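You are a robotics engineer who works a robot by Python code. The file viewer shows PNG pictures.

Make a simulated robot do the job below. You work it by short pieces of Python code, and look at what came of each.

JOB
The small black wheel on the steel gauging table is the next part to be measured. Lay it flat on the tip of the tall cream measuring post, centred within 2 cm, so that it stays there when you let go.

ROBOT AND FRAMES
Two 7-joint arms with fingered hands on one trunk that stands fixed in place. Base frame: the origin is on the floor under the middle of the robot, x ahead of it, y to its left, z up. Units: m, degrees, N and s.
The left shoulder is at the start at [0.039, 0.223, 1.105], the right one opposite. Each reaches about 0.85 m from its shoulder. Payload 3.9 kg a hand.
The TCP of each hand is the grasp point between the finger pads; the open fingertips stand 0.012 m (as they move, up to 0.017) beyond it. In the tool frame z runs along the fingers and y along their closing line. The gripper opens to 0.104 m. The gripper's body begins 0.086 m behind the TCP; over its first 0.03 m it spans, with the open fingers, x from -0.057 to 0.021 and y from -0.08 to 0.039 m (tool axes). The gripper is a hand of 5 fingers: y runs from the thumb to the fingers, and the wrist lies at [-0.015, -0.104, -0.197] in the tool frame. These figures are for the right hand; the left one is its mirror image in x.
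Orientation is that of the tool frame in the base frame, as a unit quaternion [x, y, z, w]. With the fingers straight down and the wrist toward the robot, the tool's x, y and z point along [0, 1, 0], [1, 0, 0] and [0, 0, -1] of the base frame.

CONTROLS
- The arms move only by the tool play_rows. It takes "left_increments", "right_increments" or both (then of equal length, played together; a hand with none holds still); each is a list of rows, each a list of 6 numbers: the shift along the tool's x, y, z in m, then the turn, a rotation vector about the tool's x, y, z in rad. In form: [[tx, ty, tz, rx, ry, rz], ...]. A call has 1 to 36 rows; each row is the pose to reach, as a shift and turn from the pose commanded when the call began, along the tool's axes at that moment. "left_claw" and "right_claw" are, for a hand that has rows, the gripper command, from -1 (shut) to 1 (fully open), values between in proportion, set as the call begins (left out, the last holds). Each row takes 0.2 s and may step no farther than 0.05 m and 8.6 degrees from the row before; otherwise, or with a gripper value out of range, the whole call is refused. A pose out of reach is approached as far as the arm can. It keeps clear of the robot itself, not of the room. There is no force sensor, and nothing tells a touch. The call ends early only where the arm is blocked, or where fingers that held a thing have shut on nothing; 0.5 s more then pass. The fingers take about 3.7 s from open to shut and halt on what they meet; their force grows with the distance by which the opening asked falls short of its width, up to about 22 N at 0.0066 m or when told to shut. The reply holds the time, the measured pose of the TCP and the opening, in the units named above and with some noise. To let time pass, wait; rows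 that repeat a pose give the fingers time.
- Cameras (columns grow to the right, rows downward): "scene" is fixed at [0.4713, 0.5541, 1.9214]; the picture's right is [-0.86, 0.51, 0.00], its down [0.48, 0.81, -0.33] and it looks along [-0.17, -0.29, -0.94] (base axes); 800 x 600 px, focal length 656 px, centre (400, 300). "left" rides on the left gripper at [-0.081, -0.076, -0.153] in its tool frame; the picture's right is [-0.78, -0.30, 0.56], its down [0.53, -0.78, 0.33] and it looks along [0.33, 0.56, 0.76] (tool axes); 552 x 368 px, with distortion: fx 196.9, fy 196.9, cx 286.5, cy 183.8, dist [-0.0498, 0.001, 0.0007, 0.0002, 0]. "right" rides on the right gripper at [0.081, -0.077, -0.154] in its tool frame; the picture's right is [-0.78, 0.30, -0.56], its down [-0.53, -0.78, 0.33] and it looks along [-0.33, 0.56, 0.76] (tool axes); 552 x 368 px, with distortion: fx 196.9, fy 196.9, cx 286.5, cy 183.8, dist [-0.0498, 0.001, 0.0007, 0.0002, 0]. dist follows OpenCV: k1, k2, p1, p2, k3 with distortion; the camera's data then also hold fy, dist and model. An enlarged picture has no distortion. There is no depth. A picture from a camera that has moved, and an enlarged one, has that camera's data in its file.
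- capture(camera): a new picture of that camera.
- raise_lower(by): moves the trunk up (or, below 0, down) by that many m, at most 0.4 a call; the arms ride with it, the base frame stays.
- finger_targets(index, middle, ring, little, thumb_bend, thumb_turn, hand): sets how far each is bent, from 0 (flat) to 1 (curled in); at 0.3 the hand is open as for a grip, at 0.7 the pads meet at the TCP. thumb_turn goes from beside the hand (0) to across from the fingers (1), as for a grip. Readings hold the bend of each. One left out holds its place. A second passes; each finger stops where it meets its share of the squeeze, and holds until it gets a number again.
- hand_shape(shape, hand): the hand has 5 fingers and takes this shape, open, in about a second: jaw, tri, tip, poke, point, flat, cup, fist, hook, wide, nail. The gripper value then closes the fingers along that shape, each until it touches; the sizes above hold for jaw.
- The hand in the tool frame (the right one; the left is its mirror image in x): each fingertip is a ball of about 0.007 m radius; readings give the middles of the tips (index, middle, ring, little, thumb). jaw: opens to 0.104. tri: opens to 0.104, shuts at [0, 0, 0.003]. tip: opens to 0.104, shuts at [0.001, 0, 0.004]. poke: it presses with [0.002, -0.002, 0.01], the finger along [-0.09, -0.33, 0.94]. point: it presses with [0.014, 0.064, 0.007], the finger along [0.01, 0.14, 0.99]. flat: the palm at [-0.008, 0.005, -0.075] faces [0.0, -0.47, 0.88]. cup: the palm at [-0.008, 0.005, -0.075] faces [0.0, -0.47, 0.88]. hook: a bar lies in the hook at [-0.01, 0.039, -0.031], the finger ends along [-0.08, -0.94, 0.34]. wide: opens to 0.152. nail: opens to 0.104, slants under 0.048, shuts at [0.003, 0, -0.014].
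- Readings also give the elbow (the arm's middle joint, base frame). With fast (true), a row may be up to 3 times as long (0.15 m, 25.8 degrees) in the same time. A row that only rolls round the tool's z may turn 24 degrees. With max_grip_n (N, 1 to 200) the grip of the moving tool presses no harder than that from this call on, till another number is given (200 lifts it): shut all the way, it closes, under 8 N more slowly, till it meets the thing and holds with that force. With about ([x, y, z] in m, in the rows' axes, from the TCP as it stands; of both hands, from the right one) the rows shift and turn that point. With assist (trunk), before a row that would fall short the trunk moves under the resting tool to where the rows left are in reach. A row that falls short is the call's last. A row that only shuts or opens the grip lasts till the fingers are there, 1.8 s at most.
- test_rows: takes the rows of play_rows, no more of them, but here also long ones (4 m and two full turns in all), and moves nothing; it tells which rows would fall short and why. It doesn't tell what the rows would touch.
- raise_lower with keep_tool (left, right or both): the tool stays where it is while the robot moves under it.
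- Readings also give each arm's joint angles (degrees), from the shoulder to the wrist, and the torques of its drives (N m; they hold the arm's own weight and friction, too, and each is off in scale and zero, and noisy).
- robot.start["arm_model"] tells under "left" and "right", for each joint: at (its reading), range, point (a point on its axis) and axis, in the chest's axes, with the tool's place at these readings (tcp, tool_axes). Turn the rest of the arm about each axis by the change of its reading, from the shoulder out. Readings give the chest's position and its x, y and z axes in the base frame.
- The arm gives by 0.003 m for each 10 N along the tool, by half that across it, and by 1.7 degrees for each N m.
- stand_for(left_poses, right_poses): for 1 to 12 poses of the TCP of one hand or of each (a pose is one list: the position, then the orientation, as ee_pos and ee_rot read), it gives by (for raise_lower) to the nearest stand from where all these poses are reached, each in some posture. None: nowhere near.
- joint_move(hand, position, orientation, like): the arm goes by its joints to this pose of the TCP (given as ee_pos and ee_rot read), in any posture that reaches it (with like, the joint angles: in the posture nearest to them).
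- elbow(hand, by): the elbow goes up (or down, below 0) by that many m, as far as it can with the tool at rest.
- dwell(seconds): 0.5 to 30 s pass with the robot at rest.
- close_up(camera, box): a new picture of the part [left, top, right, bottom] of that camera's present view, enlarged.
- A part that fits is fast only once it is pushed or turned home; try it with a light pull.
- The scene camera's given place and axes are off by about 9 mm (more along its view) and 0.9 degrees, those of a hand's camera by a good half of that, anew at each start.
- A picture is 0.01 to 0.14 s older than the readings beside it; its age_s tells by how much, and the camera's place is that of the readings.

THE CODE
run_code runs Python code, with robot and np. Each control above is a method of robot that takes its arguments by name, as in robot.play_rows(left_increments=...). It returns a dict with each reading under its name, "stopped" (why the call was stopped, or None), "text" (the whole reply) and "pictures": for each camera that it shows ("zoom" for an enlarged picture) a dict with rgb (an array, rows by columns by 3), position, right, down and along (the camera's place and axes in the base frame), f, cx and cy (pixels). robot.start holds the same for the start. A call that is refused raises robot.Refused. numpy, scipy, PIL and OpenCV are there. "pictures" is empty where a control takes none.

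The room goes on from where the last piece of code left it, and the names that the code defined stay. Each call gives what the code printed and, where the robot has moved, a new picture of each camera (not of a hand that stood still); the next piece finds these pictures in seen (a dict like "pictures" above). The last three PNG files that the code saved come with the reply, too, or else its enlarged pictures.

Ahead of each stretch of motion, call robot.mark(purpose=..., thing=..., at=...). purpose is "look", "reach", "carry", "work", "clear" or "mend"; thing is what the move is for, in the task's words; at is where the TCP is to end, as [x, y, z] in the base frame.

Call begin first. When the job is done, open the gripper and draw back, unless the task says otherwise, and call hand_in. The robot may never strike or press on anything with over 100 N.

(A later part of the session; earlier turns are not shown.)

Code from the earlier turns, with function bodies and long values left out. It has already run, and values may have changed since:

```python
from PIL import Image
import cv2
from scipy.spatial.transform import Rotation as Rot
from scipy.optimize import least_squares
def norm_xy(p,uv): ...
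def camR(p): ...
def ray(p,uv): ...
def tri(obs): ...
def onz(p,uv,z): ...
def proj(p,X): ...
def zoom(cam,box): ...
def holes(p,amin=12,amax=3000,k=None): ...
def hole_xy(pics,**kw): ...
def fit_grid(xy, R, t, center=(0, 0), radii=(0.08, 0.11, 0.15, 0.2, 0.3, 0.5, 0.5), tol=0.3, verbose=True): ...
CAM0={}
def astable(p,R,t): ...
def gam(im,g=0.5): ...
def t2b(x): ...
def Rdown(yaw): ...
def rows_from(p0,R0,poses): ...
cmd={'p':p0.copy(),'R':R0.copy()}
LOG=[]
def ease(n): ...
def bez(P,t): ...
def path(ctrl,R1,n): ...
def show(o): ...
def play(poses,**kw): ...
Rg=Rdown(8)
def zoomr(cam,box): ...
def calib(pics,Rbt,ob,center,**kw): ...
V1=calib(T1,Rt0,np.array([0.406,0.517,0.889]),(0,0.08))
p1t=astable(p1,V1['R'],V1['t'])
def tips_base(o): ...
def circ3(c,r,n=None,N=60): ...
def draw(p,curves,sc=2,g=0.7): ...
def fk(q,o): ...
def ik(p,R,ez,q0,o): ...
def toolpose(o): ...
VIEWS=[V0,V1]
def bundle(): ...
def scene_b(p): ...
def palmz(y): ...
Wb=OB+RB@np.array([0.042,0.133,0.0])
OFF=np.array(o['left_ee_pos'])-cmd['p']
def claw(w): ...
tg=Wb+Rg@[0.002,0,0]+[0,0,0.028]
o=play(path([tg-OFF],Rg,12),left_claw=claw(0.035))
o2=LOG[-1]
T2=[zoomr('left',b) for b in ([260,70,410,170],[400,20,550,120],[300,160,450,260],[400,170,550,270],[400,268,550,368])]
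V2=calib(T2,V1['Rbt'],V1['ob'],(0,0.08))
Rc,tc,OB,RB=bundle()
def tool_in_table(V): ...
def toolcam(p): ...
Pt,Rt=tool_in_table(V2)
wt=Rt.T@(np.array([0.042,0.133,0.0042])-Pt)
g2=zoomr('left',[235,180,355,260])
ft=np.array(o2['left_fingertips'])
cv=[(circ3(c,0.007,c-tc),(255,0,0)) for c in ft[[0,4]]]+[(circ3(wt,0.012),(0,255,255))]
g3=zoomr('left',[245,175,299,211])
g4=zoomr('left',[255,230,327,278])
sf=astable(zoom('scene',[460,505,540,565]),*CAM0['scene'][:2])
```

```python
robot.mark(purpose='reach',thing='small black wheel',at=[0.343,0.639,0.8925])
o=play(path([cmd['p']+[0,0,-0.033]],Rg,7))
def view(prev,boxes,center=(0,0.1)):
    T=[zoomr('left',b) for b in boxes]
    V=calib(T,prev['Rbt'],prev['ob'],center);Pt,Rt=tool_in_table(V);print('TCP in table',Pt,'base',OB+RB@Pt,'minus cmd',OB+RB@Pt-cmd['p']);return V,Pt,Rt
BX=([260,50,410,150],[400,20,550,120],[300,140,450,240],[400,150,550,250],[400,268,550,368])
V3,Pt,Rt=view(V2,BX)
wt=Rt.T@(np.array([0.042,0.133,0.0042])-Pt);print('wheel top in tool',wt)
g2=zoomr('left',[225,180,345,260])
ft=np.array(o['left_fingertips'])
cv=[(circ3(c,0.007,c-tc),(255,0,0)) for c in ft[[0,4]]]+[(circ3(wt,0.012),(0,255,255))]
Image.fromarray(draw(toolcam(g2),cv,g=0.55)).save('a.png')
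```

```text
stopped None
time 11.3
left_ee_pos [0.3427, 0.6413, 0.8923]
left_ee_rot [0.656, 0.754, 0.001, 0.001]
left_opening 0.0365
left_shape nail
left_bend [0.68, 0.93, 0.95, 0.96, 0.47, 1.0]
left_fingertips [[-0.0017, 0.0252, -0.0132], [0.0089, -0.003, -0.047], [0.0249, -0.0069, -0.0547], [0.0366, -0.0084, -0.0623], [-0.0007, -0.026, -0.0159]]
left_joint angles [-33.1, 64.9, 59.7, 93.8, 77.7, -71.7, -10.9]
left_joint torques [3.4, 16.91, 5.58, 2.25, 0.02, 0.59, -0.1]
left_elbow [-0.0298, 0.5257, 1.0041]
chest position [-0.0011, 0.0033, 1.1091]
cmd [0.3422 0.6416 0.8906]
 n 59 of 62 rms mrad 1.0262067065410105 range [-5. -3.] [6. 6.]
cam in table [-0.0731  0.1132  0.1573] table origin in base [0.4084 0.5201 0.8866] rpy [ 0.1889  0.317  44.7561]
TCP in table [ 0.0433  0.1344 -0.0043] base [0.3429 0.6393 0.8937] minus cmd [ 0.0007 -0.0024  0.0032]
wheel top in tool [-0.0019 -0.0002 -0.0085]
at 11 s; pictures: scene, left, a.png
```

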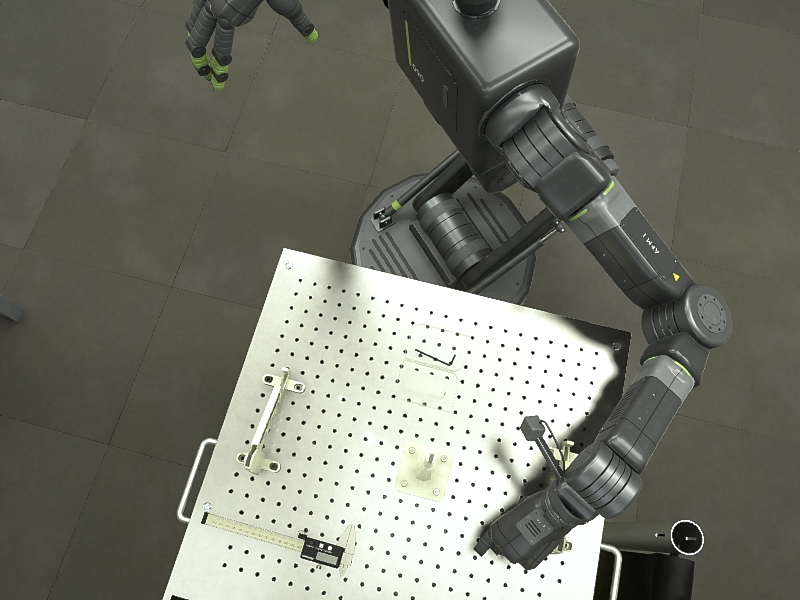

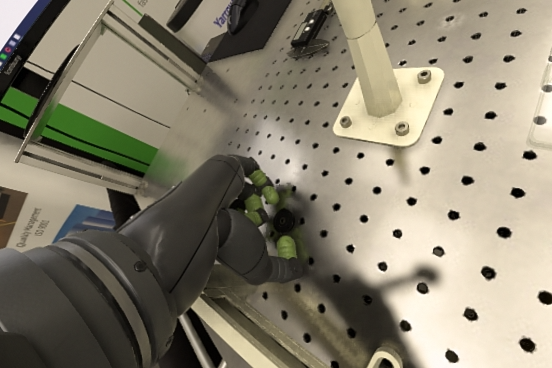

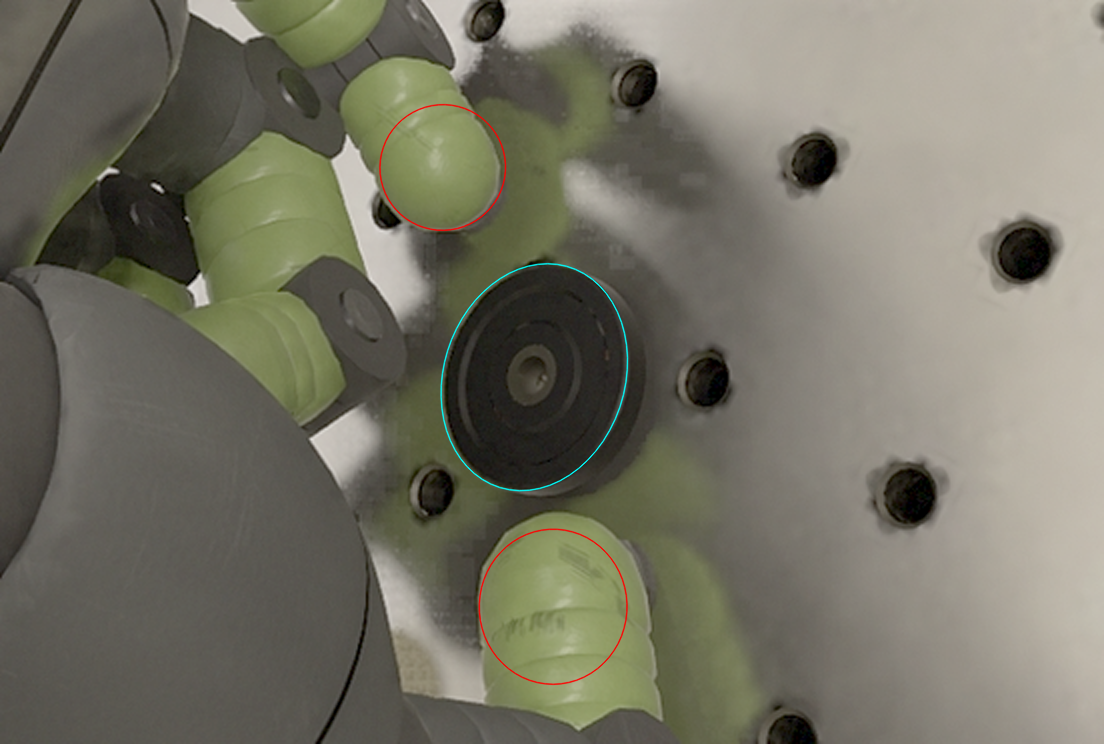

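```python
o=play([(cmd['p'],Rg)]*2,left_claw=-1,max_grip_n=5)
def gripview(nm='a.png',extra=[]):
    g=zoomr('left',[235,183,325,258]);ft=np.array(LOG[-1]['left_fingertips'])
    cv=[(circ3(c,0.007,c-tc),(255,0,0)) for c in ft[[0,4]]]+extra
    Image.fromarray(draw(toolcam(g),cv,g=0.5)).save(nm);return g
g5=gripview(extra=[(circ3(wt,0.012),(0,255,255))])
```

```text
stopped None
time 13.3
left_ee_pos [0.343, 0.6401, 0.8932]
left_ee_rot [0.656, 0.754, -0.001, 0.001]
left_opening 0.0177
left_shape nail
left_bend [0.73, 0.97, 1.0, 1.0, 0.5, 1.0]
left_fingertips [[-0.0032, 0.015, -0.0133], [0.0095, -0.0031, -0.0538], [0.0256, -0.0069, -0.062], [0.0365, -0.0072, -0.0675], [-0.0035, -0.0178, -0.015]]
left_joint angles [-33.1, 65.0, 59.8, 93.7, 77.8, -71.9, -10.9]
left_joint torques [2.58, 16.95, 4.72, 2.35, 0.05, 0.42, -0.1]
left_elbow [-0.0269, 0.5294, 1.0027]
chest position [-0.0013, 0.0031, 1.1091]
cmd [0.3422 0.6416 0.8906]
at 13 s; pictures: scene, left, a.png
```

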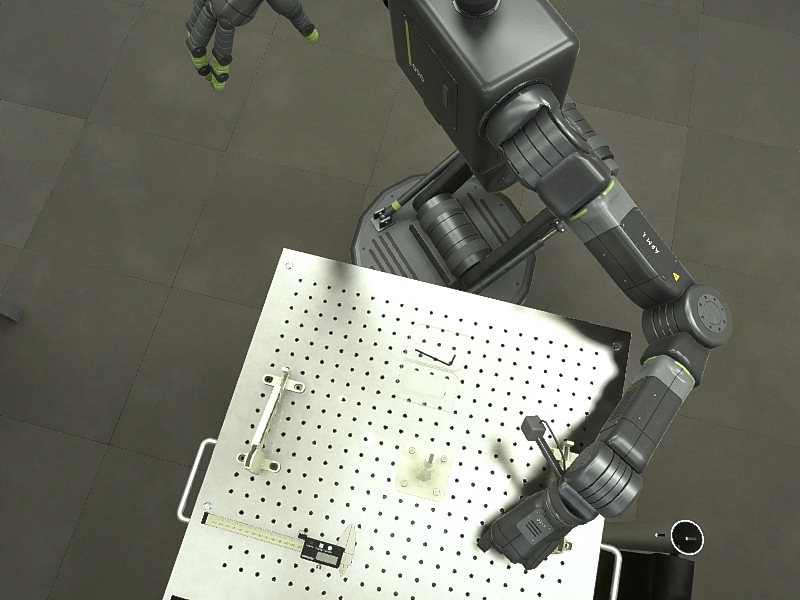

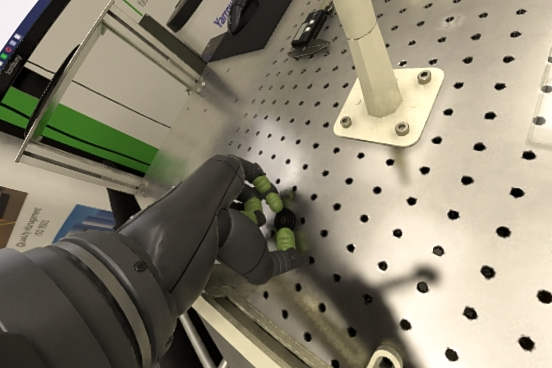

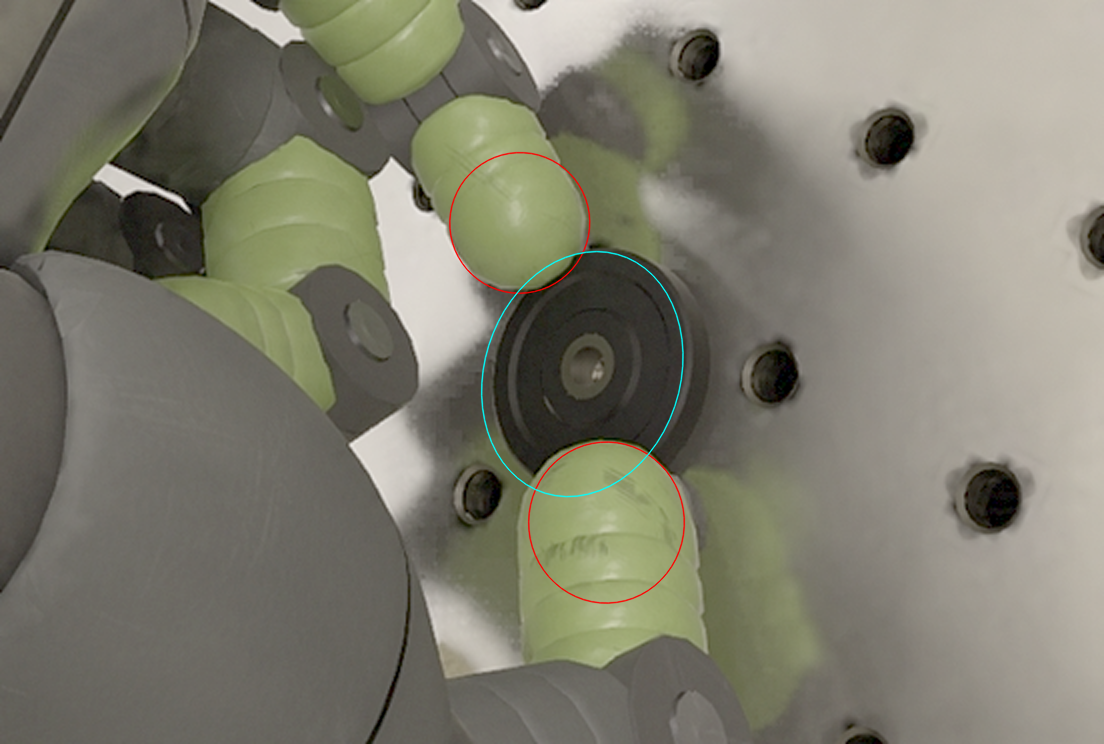

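```python
TIPt=np.array([-0.0006,-0.0015,0.1986]);TIPb=OB+RB@TIPt;print(TIPb)
robot.mark(purpose='carry',thing='small black wheel',at=(TIPb+[0,0.003,-0.005]).tolist())
pp=cmd['p'].copy()
o=play([(pp+[0,0,z],Rg) for z in (0.005,0.012,0.02,0.028,0.036)])
g6=gripview(extra=[(circ3(wt,0.012),(0,255,255))])
```

```text
[0.4081 0.5122 1.0967]
stopped None
time 14.7
left_ee_pos [0.3453, 0.6402, 0.9264]
left_ee_rot [0.656, 0.754, -0.001, 0.001]
left_opening 0.0165
left_shape nail
left_bend [0.73, 1.0, 1.0, 1.0, 0.5, 1.0]
left_fingertips [[-0.0033, 0.0141, -0.0126], [0.009, -0.0025, -0.0574], [0.0245, -0.0061, -0.064], [0.0371, -0.0059, -0.069], [-0.0029, -0.0186, -0.0146]]
left_joint angles [-32.1, 67.1, 63.5, 93.6, 78.5, -76.7, -9.9]
left_joint torques [5.06, 19.67, 5.94, 2.2, 0.08, 0.89, -0.03]
left_elbow [-0.0221, 0.5316, 1.0122]
chest position [-0.001, 0.0035, 1.1091]
cmd [0.3422 0.6416 0.9266]
at 15 s; pictures: scene, left, a.png
```

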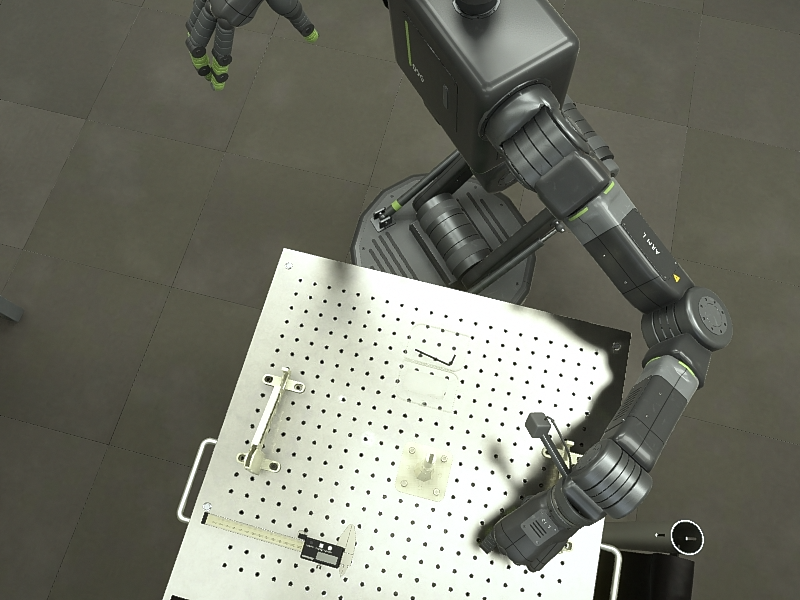

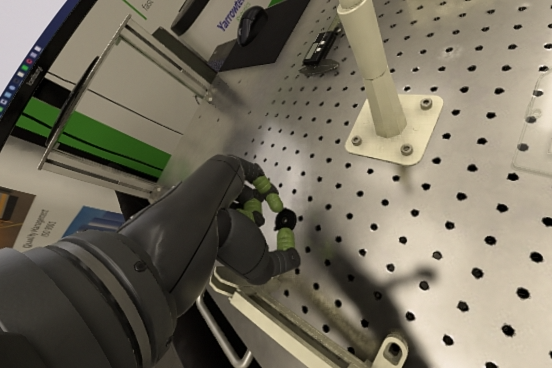

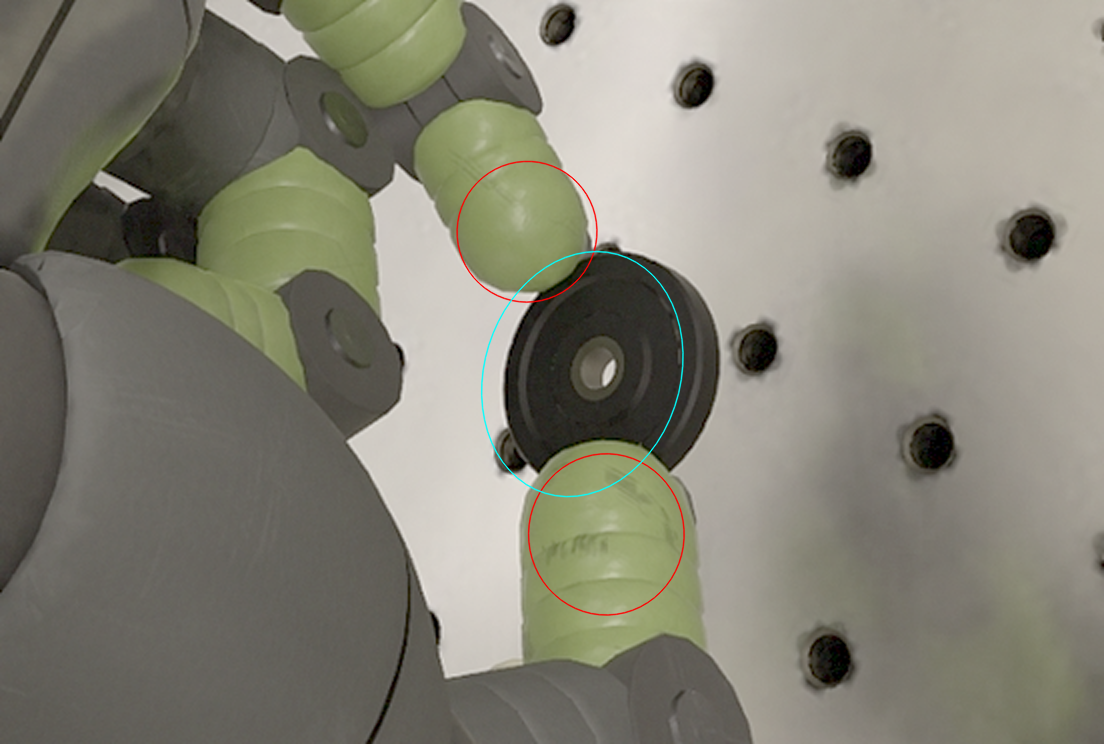

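```python
from scipy import ndimage as ndi
def wheel_edges(p):
    im=p['rgb'].astype(float);g=im.mean(2)
    dark=(ndi.gaussian_filter(g,1)<45)
    lab,n=ndi.label(ndi.binary_opening(dark,iterations=2))
    H_,W_=g.shape
    best=max(range(1,n+1),key=lambda i:(lab[H_//4:3*H_//4,W_//3:2*W_//3]==i).sum())
    m=ndi.binary_fill_holes(lab==best);cy,cx=ndi.center_of_mass(m)
    pts=[]
    for a in np.radians(np.arange(0,360,2)):
        rr=np.arange(20,260,0.25);xs=cx+rr*np.cos(a);ys=cy+rr*np.sin(a)
        ins=ndi.map_coordinates(m.astype(float),[ys,xs],order=1)>0.5
        i=np.argmin(ins)
        if i<30 or i+40>=len(rr) or not(2<xs[i+30]<W_-2 and 2<ys[i+30]<H_-2):continue
        v=ndi.map_coordinates(g,[ys,xs],order=1)
        col=im[int(ys[i+24]),int(xs[i+24])]
        if col[2]<0.72*col[1] or v[i+24]<80: continue
        th=(v[i-20]+v[i+24])/2;j=i-20+np.argmax(v[i-20:i+25]>th)
        pts.append((xs[j]+0.5,ys[j]+0.5))
    return np.array(pts)
def nvec(a,b): return Rot.from_rotvec([a,b,0]).as_matrix()@np.array([0,0,1.])
def fit_wheel(p,pts,hub,c0,r=0.012,th=0.0038):
    def res(v):
        n=nvec(v[3],v[4]);uv=proj(p,np.vstack([circ3(v[:3],r,n,180),circ3(v[:3]+n*v[5],r,n,180)]))
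        from scipy.spatial import ConvexHull
        eq=ConvexHull(uv).equations
        d=(pts@eq[:,:2].T+eq[:,2]).max(1)
        return np.r_[d,3*(proj(p,v[:3])[0]-hub),(v[5]-th)/0.0003]
    o=least_squares(res,np.r_[c0,0,0,th],x_scale=[1e-3]*3+[0.05]*2+[1e-3],loss='soft_l1',diff_step=None);v=o.x
    print('c',v[:3],'tilt deg',np.degrees(v[3:5]),'th',v[5],'rms',np.sqrt(np.mean(o.fun**2)));return v
def hubc(p,c0):
    g=ndi.gaussian_filter(p['rgb'].astype(float).mean(2),1.5);u=proj(p,c0)[0].astype(int)
    y0,x0=max(u[1]-70,0),max(u[0]-70,0);sub=g[y0:u[1]+70,x0:u[0]+70]
    m=ndi.binary_fill_holes(ndi.binary_opening(sub>np.median(sub)+9,iterations=3));lab,n=ndi.label(m)
    i=min(range(1,n+1),key=lambda i:np.hypot(*(np.array(ndi.center_of_mass(lab==i))-70)));cy,cx=ndi.center_of_mass(lab==i);return np.array([x0+cx+.5,y0+cy+.5])
def wheelpose(c0,nm='a.png'):
    p=toolcam(zoomr('left',[260,201,314,237]));pts=wheel_edges(p);hub=hubc(p,c0);v=fit_wheel(p,pts,hub,c0);n=nvec(*v[3:5]);print('hub',hub)
    im=draw(p,[(circ3(v[:3],0.012,n),(0,255,255)),(circ3(v[:3]+n*v[5],0.012,n),(255,255,0)),(circ3(v[:3],0.0033,n),(0,255,255))],g=0.45)
    for q in np.vstack([pts,hub]): cv2.circle(im,tuple((q*2).astype(int).tolist()),1,(255,0,0),-1)
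    Image.fromarray(im).save(nm);return v,p
v1,pw1=wheelpose(wt+[-0.001,0.001,0.002])
```

```text
c [-0.0026  0.0003 -0.0062] tilt deg [ 2.4478 -1.0193] th 0.0037290598403111447 rms 5.653171108820758
hub [251.6468 199.5984]
at 15 s; pictures: a.png
```

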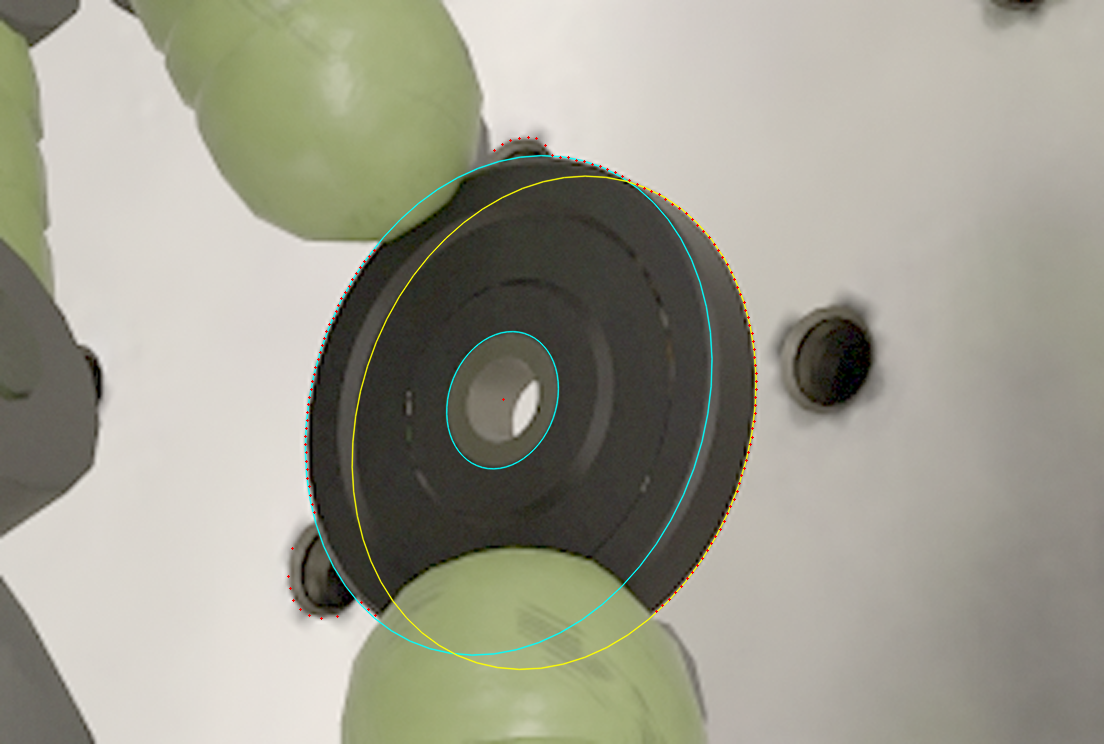

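```python
o=robot.dwell(seconds=1.0);LOG.append(o);show(o)
v2,pw2=wheelpose(v1[:3])
```

```text
stopped None
time 15.7
left_ee_pos [0.3453, 0.6404, 0.9262]
left_ee_rot [0.656, 0.754, 0.0, 0.0]
left_opening 0.0165
left_shape nail
left_bend [0.73, 1.0, 1.0, 1.0, 0.5, 1.0]
left_fingertips [[-0.0033, 0.0141, -0.0126], [0.009, -0.0025, -0.0574], [0.0245, -0.0061, -0.064], [0.0371, -0.0059, -0.069], [-0.0029, -0.0186, -0.0146]]
left_joint angles [-32.1, 67.1, 63.4, 93.6, 78.4, -76.7, -9.9]
left_joint torques [3.98, 19.11, 5.98, 3.0, 0.05, 1.01, -0.08]
left_elbow [-0.0221, 0.5316, 1.0122]
chest position [-0.001, 0.0036, 1.1091]
c [-0.0026  0.0003 -0.0062] tilt deg [ 2.4542 -1.1019] th 0.003741172696290828 rms 5.698431375648114
hub [251.6718 199.6367]
at 16 s; pictures: scene, a.png
```

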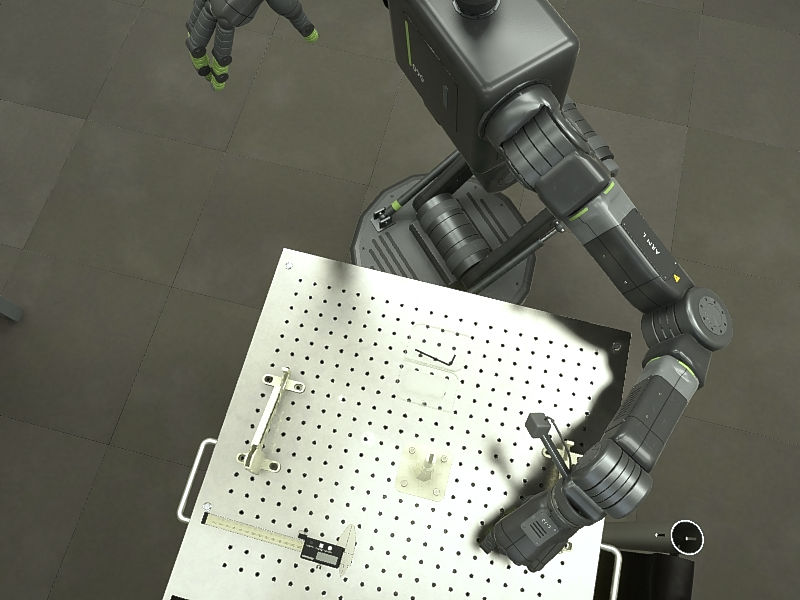

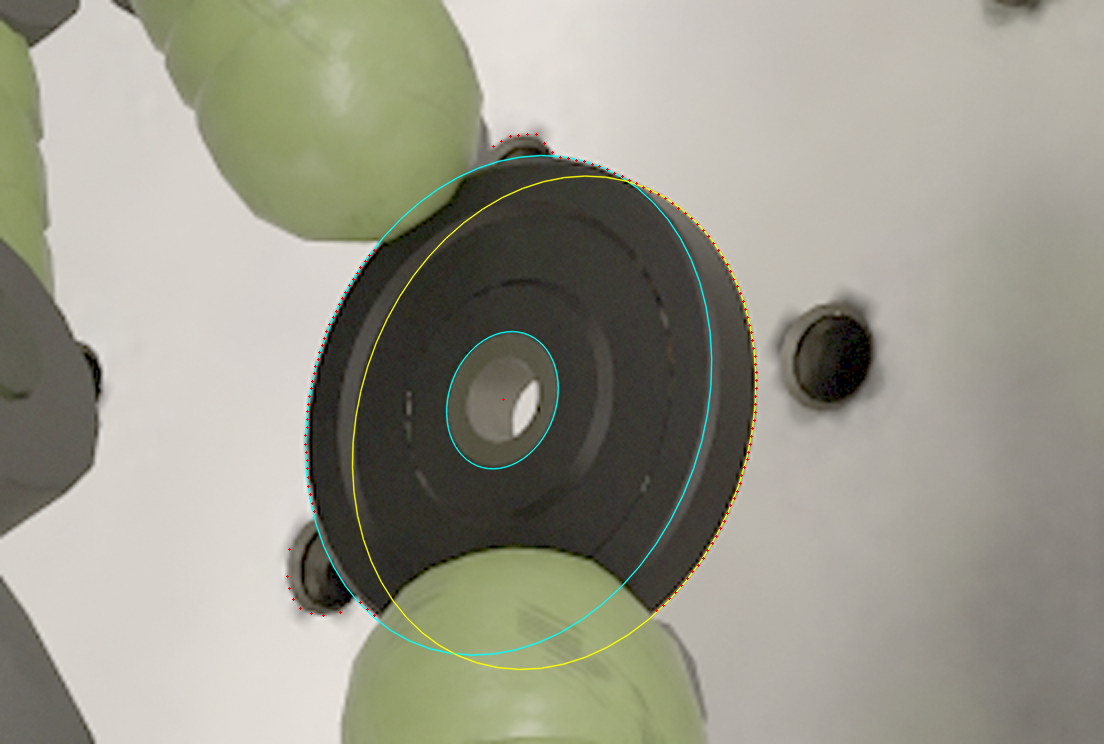

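```python
wb=v2[:3]+nvec(*v2[3:5])*v2[5]   # wheel underside centre, tool frame
tg=TIPb+[0,0,0.018]-Rg@wb-np.array([0.0015,-0.0015,0.001])
poses=path([[cmd['p'][0],cmd['p'][1],1.12],[0.385,0.565,1.16],tg],Rg,22)
print(np.array([p for p,_ in poses]))
t=robot.test_rows(left_increments=rows_from(cmd['p'],cmd['R'],poses));print(t['text'])
if 'every row is in reach' in t['text']:
    o=play(poses)
    g7=gripview('b.png')
```

```text
[[0.3422 0.6416 0.93  ]
 [0.3423 0.6415 0.9398]
 [0.3425 0.6411 0.9548]
 [0.3431 0.64   0.9737]
 [0.3443 0.6379 0.9951]
 [0.3461 0.6346 1.0176]
 [0.3487 0.6299 1.04  ]
 [0.3521 0.6237 1.0611]
 [0.3562 0.6161 1.0802]
 [0.361  0.6072 1.0966]
 [0.3662 0.5972 1.1097]
 [0.3718 0.5866 1.1195]
 [0.3775 0.5757 1.126 ]
 [0.383  0.565  1.1294]
 [0.3881 0.5546 1.1301]
 [0.3928 0.5452 1.1287]
 [0.3968 0.5367 1.1257]
 [0.4001 0.5296 1.1219]
 [0.4027 0.5239 1.118 ]
 [0.4046 0.5198 1.1145]
 [0.4057 0.5172 1.1121]
 [0.4061 0.5163 1.1112]]
every row is in reach
left fingertips at the last pose, as now bent (base frame): [[0.421, 0.514, 1.125], [0.403, 0.523, 1.169], [0.397, 0.539, 1.176], [0.395, 0.551, 1.181], [0.389, 0.509, 1.126]]
stopped None
time 20.4
left_ee_pos [0.4068, 0.5161, 1.1128]
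left_ee_rot [0.656, 0.754, -0.001, 0.0]
left_opening 0.0167
left_shape nail
left_bend [0.73, 1.0, 1.0, 1.0, 0.5, 1.0]
left_fingertips [[-0.0027, 0.0146, -0.0142], [0.009, -0.0025, -0.0574], [0.0254, -0.0049, -0.0637], [0.0371, -0.0059, -0.069], [-0.0029, -0.0186, -0.0146]]
left_joint angles [-26.8, 92.4, 69.9, 98.6, 86.2, -91.4, 17.0]
left_joint torques [8.69, 17.24, 5.55, -0.16, -0.19, 1.06, -0.05]
left_elbow [0.0602, 0.5484, 1.1309]
chest position [-0.0005, 0.0033, 1.1092]
cmd [0.4061 0.5163 1.1112]
at 20 s; pictures: scene, left, b.png
```

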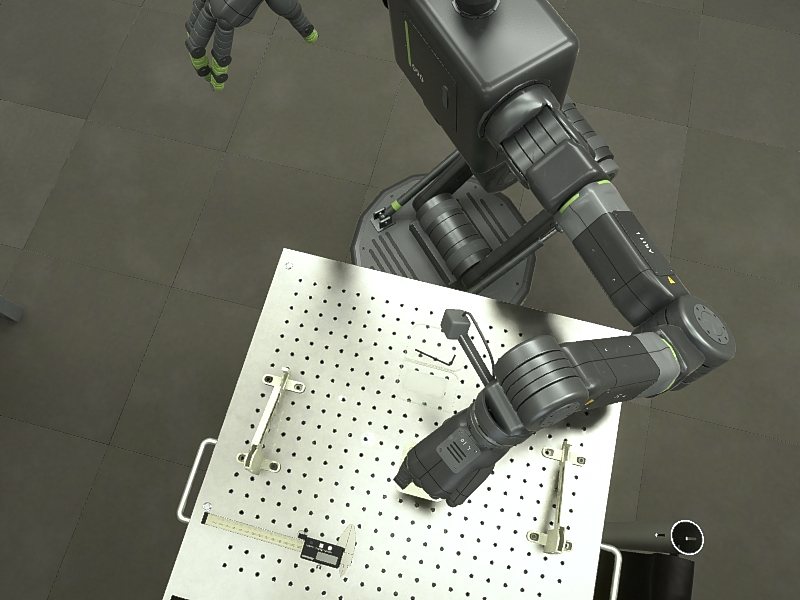

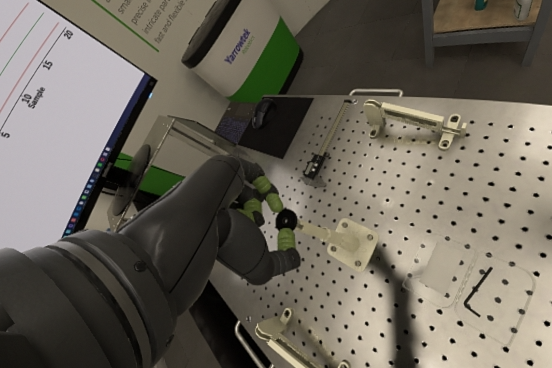

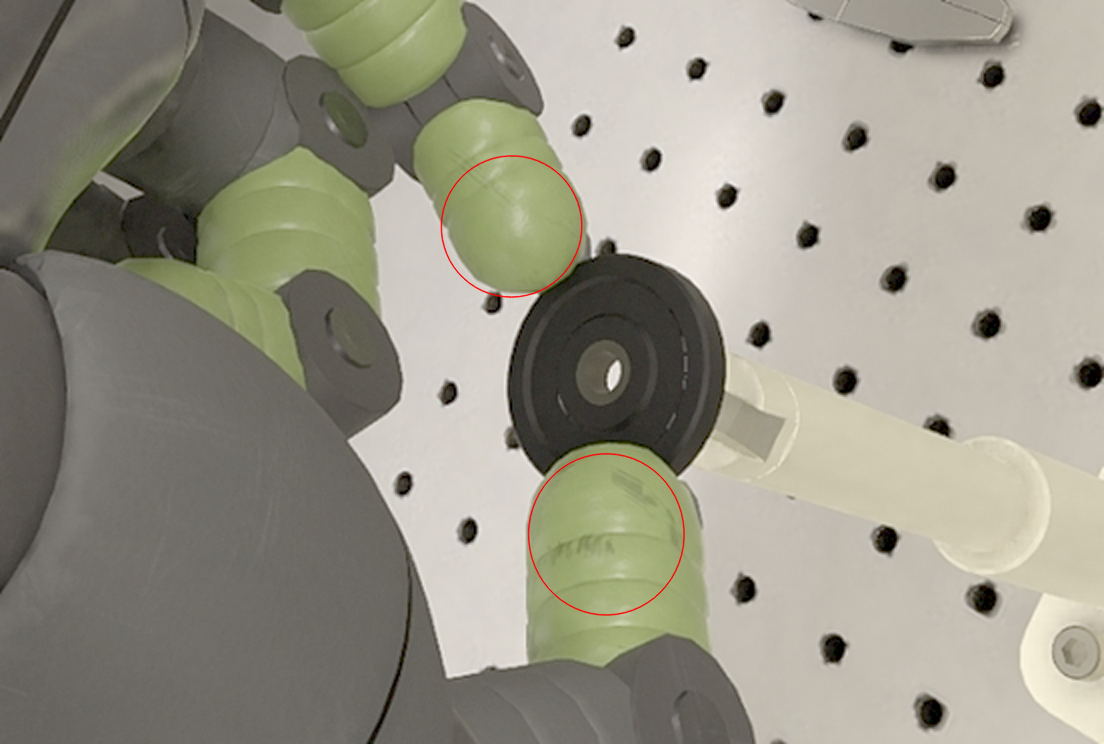

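```python
BP=([270,110,390,190],[380,110,550,223],[290,170,410,250],[300,255,470,368],[400,200,550,300])
V4,Pt,Rt=view(V1,BP,center=(0,0))
v3,pw3=wheelpose(v2[:3])
tip_tool=Rt.T@(TIPt-Pt);print('tip in tool',tip_tool,'wheel underside',v3[:3]+nvec(*v3[3:5])*v3[5])
pz=zoomr('left',[280,205,352,253]);pzt=astable(pz,V4['R'],V4['t'])
cv=[(circ3(TIPt+[0,0,dz],0.0063),(255,0,0)) for dz in (0,-0.0087,-0.06)]
Image.fromarray(draw(pzt,cv,g=1.2)).save('b.png')
Image.fromarray(draw(p1t,cv,g=1.2)).save('c.png')
```

```text
n 251 of 259 rms mrad 0.6727769419997596 range [ -9. -11.] [8. 8.]
cam in table [-0.1156 -0.0208  0.3772] table origin in base [0.4094 0.521  0.8883] rpy [ 0.2003  0.2357 44.8319]
TCP in table [0.0004 0.0006 0.2153] base [0.4073 0.5144 1.1134] minus cmd [ 0.0012 -0.002   0.0021]
c [-0.0027  0.     -0.0054] tilt deg [-1.863 -1.321] th 0.0037424450118803375 rms 3.0393224328725696
hub [256.7737 203.8804]
tip in tool [-0.0023  0.0005  0.0167] wheel underside [-0.0028  0.0001 -0.0017]
at 20 s; pictures: a.png, b.png, c.png
```

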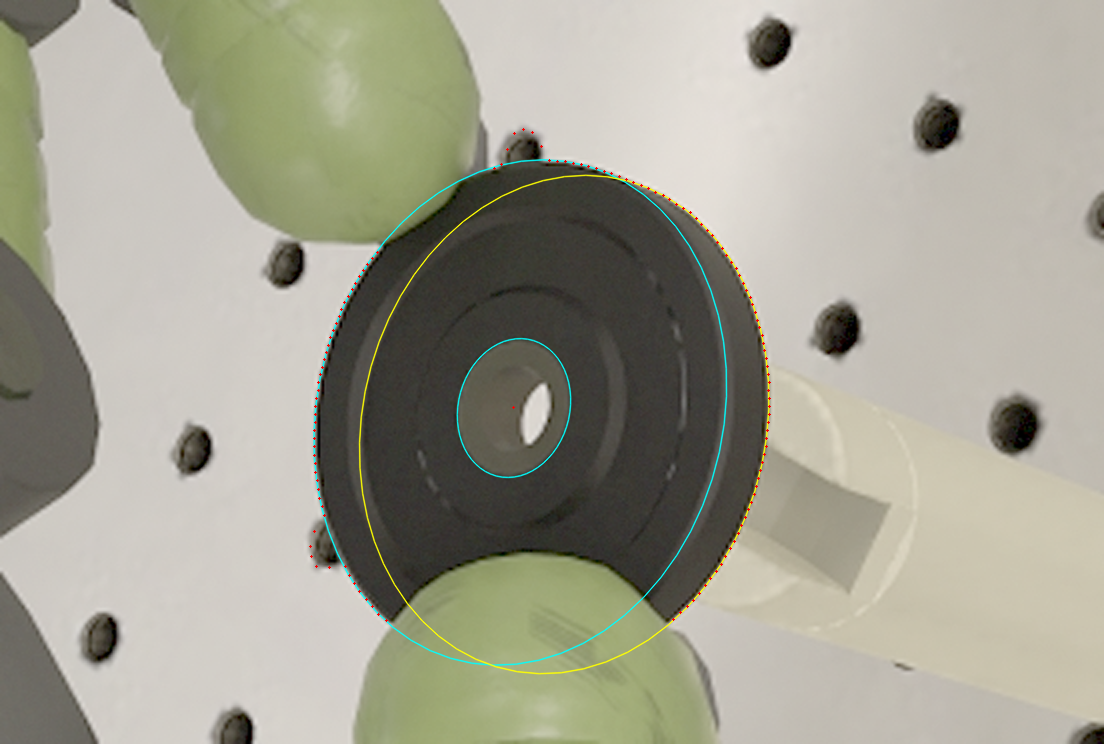

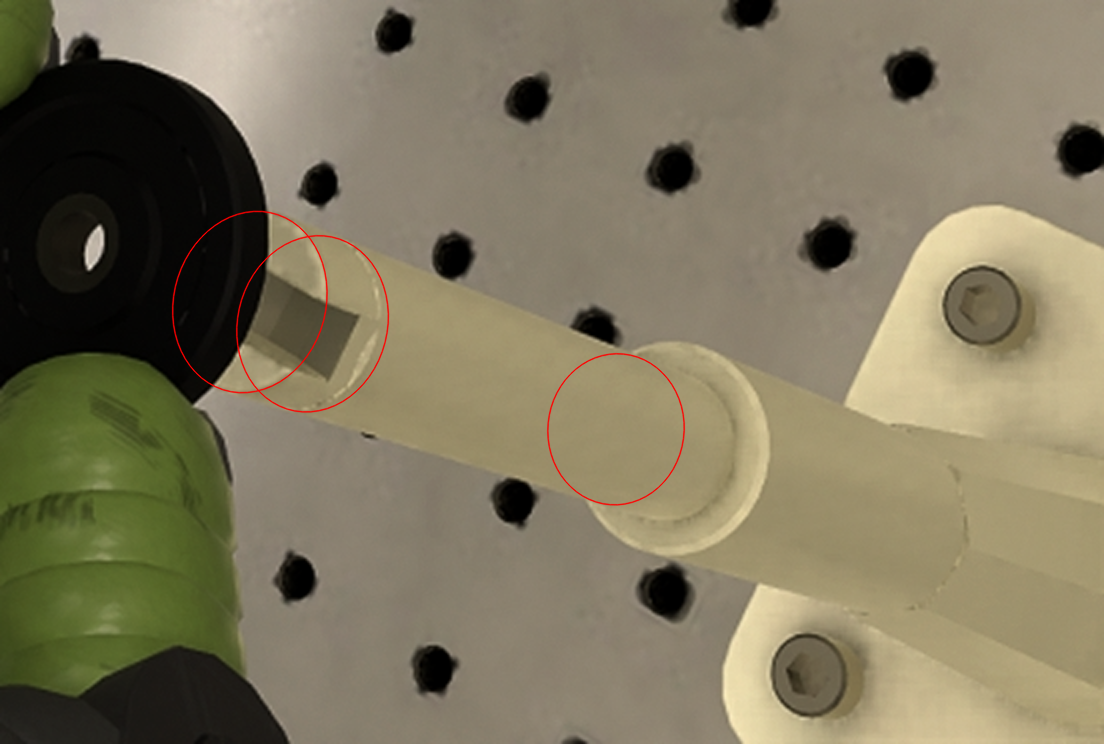

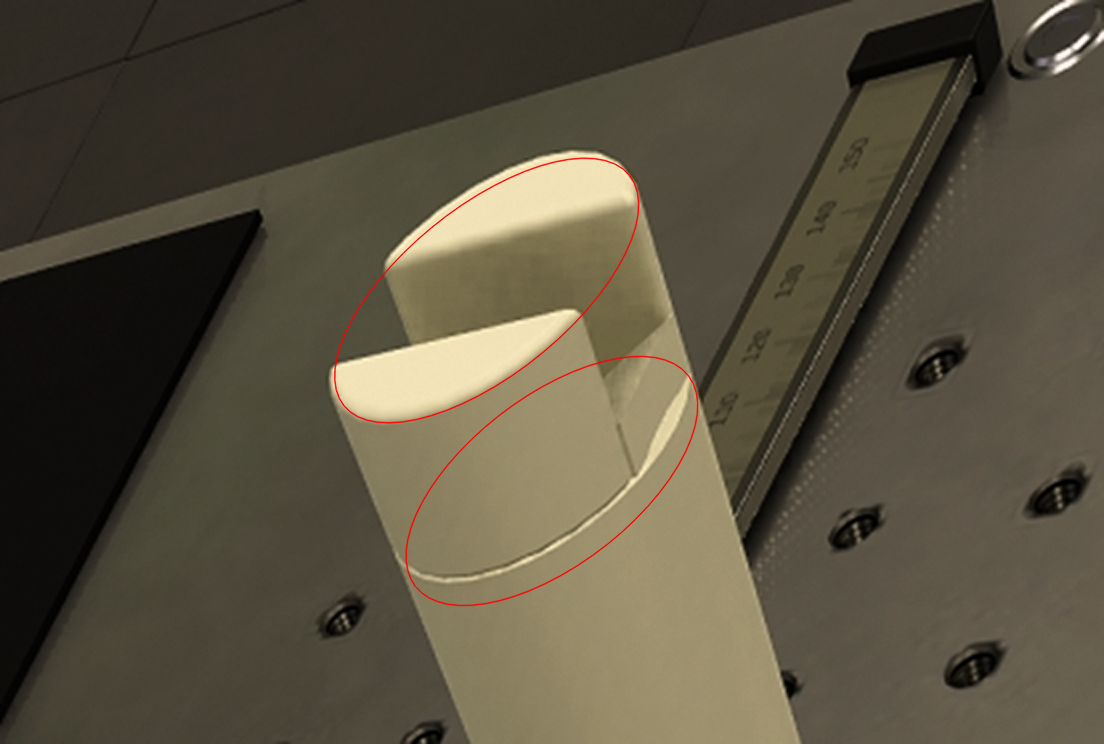

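```python
o=play(path([cmd['p']+Rg@np.array([0.0005,0.0004,0.018])],Rg,7))
V5,Pt,Rt=view(V4,BP,center=(0,0))
v4,pw4=wheelpose(v3[:3])
tip_tool=Rt.T@(TIPt-Pt);print('tip in tool',tip_tool,'wheel underside',v4[:3]+nvec(*v4[3:5])*v4[5])
```

```text
stopped None
time 22.1
left_ee_pos [0.4074, 0.5158, 1.096]
left_ee_rot [0.656, 0.754, -0.001, 0.0]
left_opening 0.0174
left_shape nail
left_bend [0.72, 1.0, 1.0, 1.0, 0.5, 1.0]
left_fingertips [[-0.002, 0.0155, -0.012], [0.009, -0.0025, -0.0574], [0.0254, -0.0049, -0.0637], [0.0371, -0.0059, -0.069], [-0.0028, -0.0172, -0.0151]]
left_joint angles [-27.3, 90.5, 68.7, 100.4, 85.2, -89.7, 17.1]
left_joint torques [8.6, 17.2, 5.43, -0.01, -0.24, 1.13, -0.11]
left_elbow [0.0565, 0.5492, 1.1181]
chest position [-0.0005, 0.0033, 1.1092]
cmd [0.4064 0.5169 1.0932]
 n 243 of 250 rms mrad 0.7661766693367342 range [ -9. -11.] [8. 8.]
cam in table [-0.1151 -0.0201  0.36  ] table origin in base [0.4087 0.5214 0.8879] rpy [ 0.252   0.2327 44.7658]
TCP in table [0.0009 0.0013 0.1981] base [0.4071 0.5152 1.0962] minus cmd [ 0.0007 -0.0017  0.0029]
c [-0.0019  0.0013 -0.0053] tilt deg [ 0.9149 -0.3199] th 0.003759896609537183 rms 0.23313827513065938
hub [246.9336 196.4302]
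tip in tool [-0.0031  0.0005 -0.0005] wheel underside [-0.0019  0.0012 -0.0015]
at 22 s; pictures: scene, left, a.png
```

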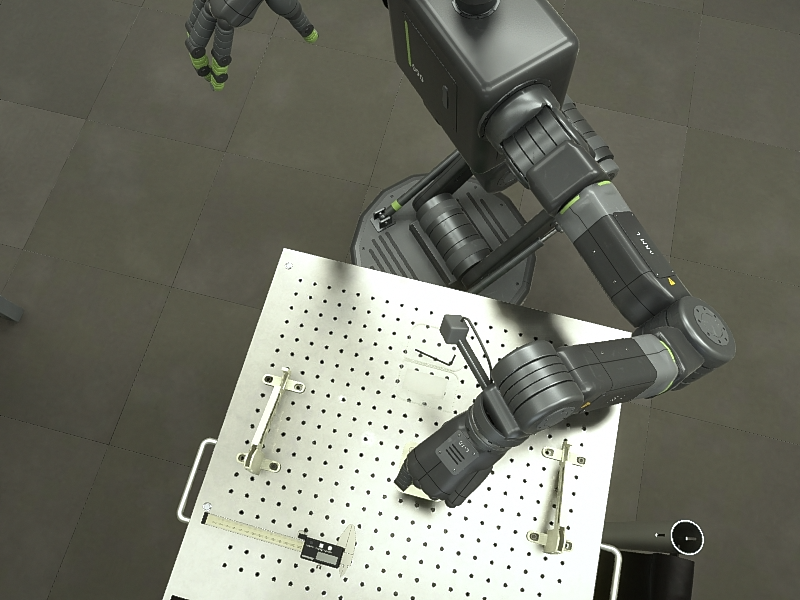

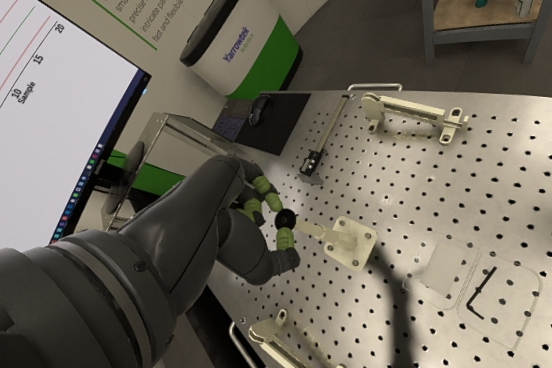

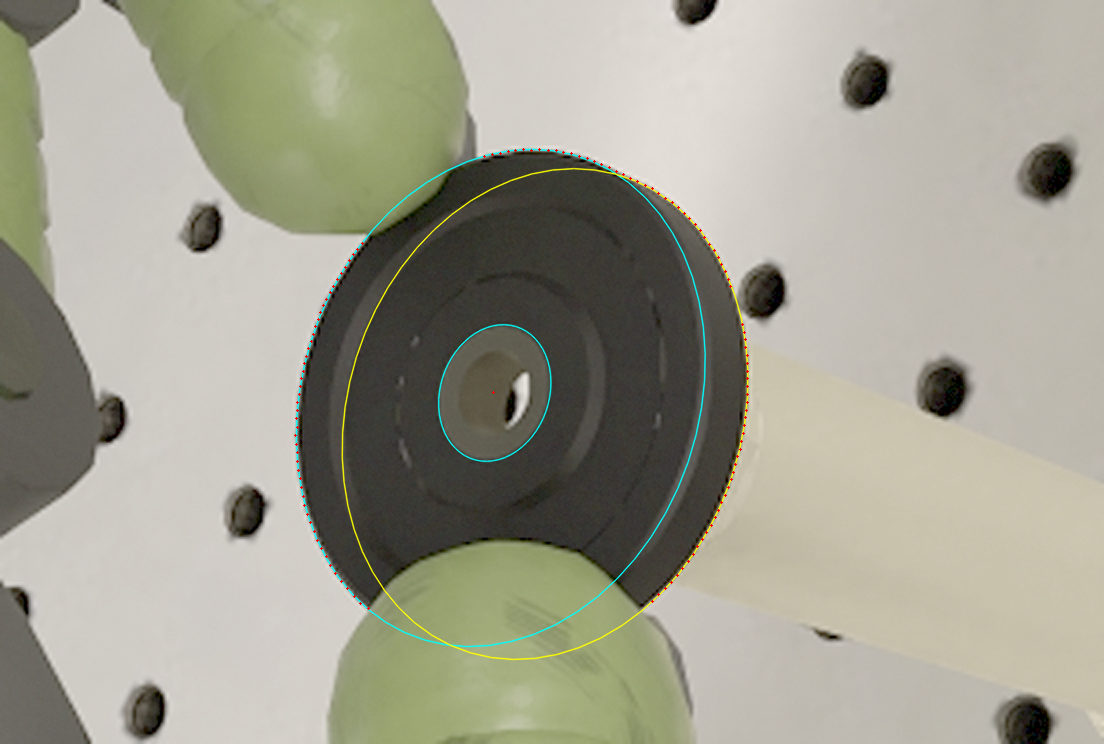

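```python
from scipy.spatial import ConvexHull
def fit2(p,c0,fix_tilt=None,r=0.012,th=0.00375):
    pts=wheel_edges(p);hub=hubc(p,c0)
    def dist(v,pts):
        n=nvec(v[3],v[4]);uv=proj(p,np.vstack([circ3(v[:3],r,n,360),circ3(v[:3]+n*th,r,n,360)]));eq=ConvexHull(uv).equations
        return (pts@eq[:,:2].T+eq[:,2]).max(1)
    v=np.r_[c0,0,0]
    for it in range(3):
        f=lambda v:np.r_[dist(v,pts),1*(proj(p,v[:3])[0]-hub),[] if fix_tilt is None else (v[3:]-fix_tilt)*1e4]
        s_=least_squares(f,v,x_scale=[1e-3]*3+[0.05]*2,loss='soft_l1',f_scale=0.5);v=s_.x
        pts=pts[np.abs(dist(v,pts))<(1.0 if fix_tilt is None else 2)]
    sd=np.sqrt(np.diag(np.linalg.inv(s_.jac.T@s_.jac)))*0.3
    print(v[:3],np.degrees(v[3:]),'rms',np.sqrt(np.mean(dist(v,pts)**2)).round(2),len(pts),'sd',sd[:3],np.degrees(sd[3:]),'hubres',proj(p,v[:3])[0]-hub);return v
for p,v in ((pw1,v1),(pw2,v2),(pw3,v3),(pw4,v4)): fit2(p,v[:3])
pw5=toolcam(zoomr('left',[260,201,314,237]));v5=fit2(pw5,v4[:3])
im=np.dstack([gam(pw3['rgb'],0.5)[...,1],gam(pw5['rgb'],0.5)[...,1],gam(pw5['rgb'],0.5)[...,1]])
Image.fromarray(im).resize((1104,744),Image.BICUBIC).save('a.png')
pz=zoomr('left',[280,205,352,253]);pzt=astable(pz,V5['R'],V5['t'])
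cv=[(circ3(TIPt+[0,0,dz],rr),(255,0,0)) for dz,rr in ((0,0.0063),(-0.0075,0.0064),(-0.07,0.0094))]
Image.fromarray(draw(pzt,cv,g=1.0)).save('b.png')
rz=zoomr('right',[0,60,90,120]);Image.fromarray(rz['rgb']).save('c.png')
```

```text
[-0.0021  0.0008 -0.0051] [ 2.0134 -0.5371] rms 0.23 113 sd [0.0001 0.0001 0.0001] [0.0929 0.1022] hubres [-0.1329 -0.0324]
[-0.0021  0.0008 -0.0051] [ 2.0085 -0.5596] rms 0.2 112 sd [0.0001 0.0001 0.0001] [0.0933 0.1021] hubres [-0.1457  0.0031]
[-0.0025  0.0002 -0.005 ] [-2.0344 -1.1426] rms 0.23 121 sd [0.     0.     0.0001] [0.0892 0.105 ] hubres [ 0.1909 -0.1313]
[-0.0018  0.0013 -0.0052] [ 0.9191 -0.205 ] rms 0.22 126 sd [0.     0.     0.0001] [0.0834 0.0985] hubres [ 0.3094 -0.1972]
[-0.0018  0.0013 -0.0052] [ 0.9421 -0.1729] rms 0.23 127 sd [0.     0.     0.0001] [0.0829 0.0976] hubres [ 0.314  -0.2203]
at 22 s; pictures: a.png, b.png, c.png
```

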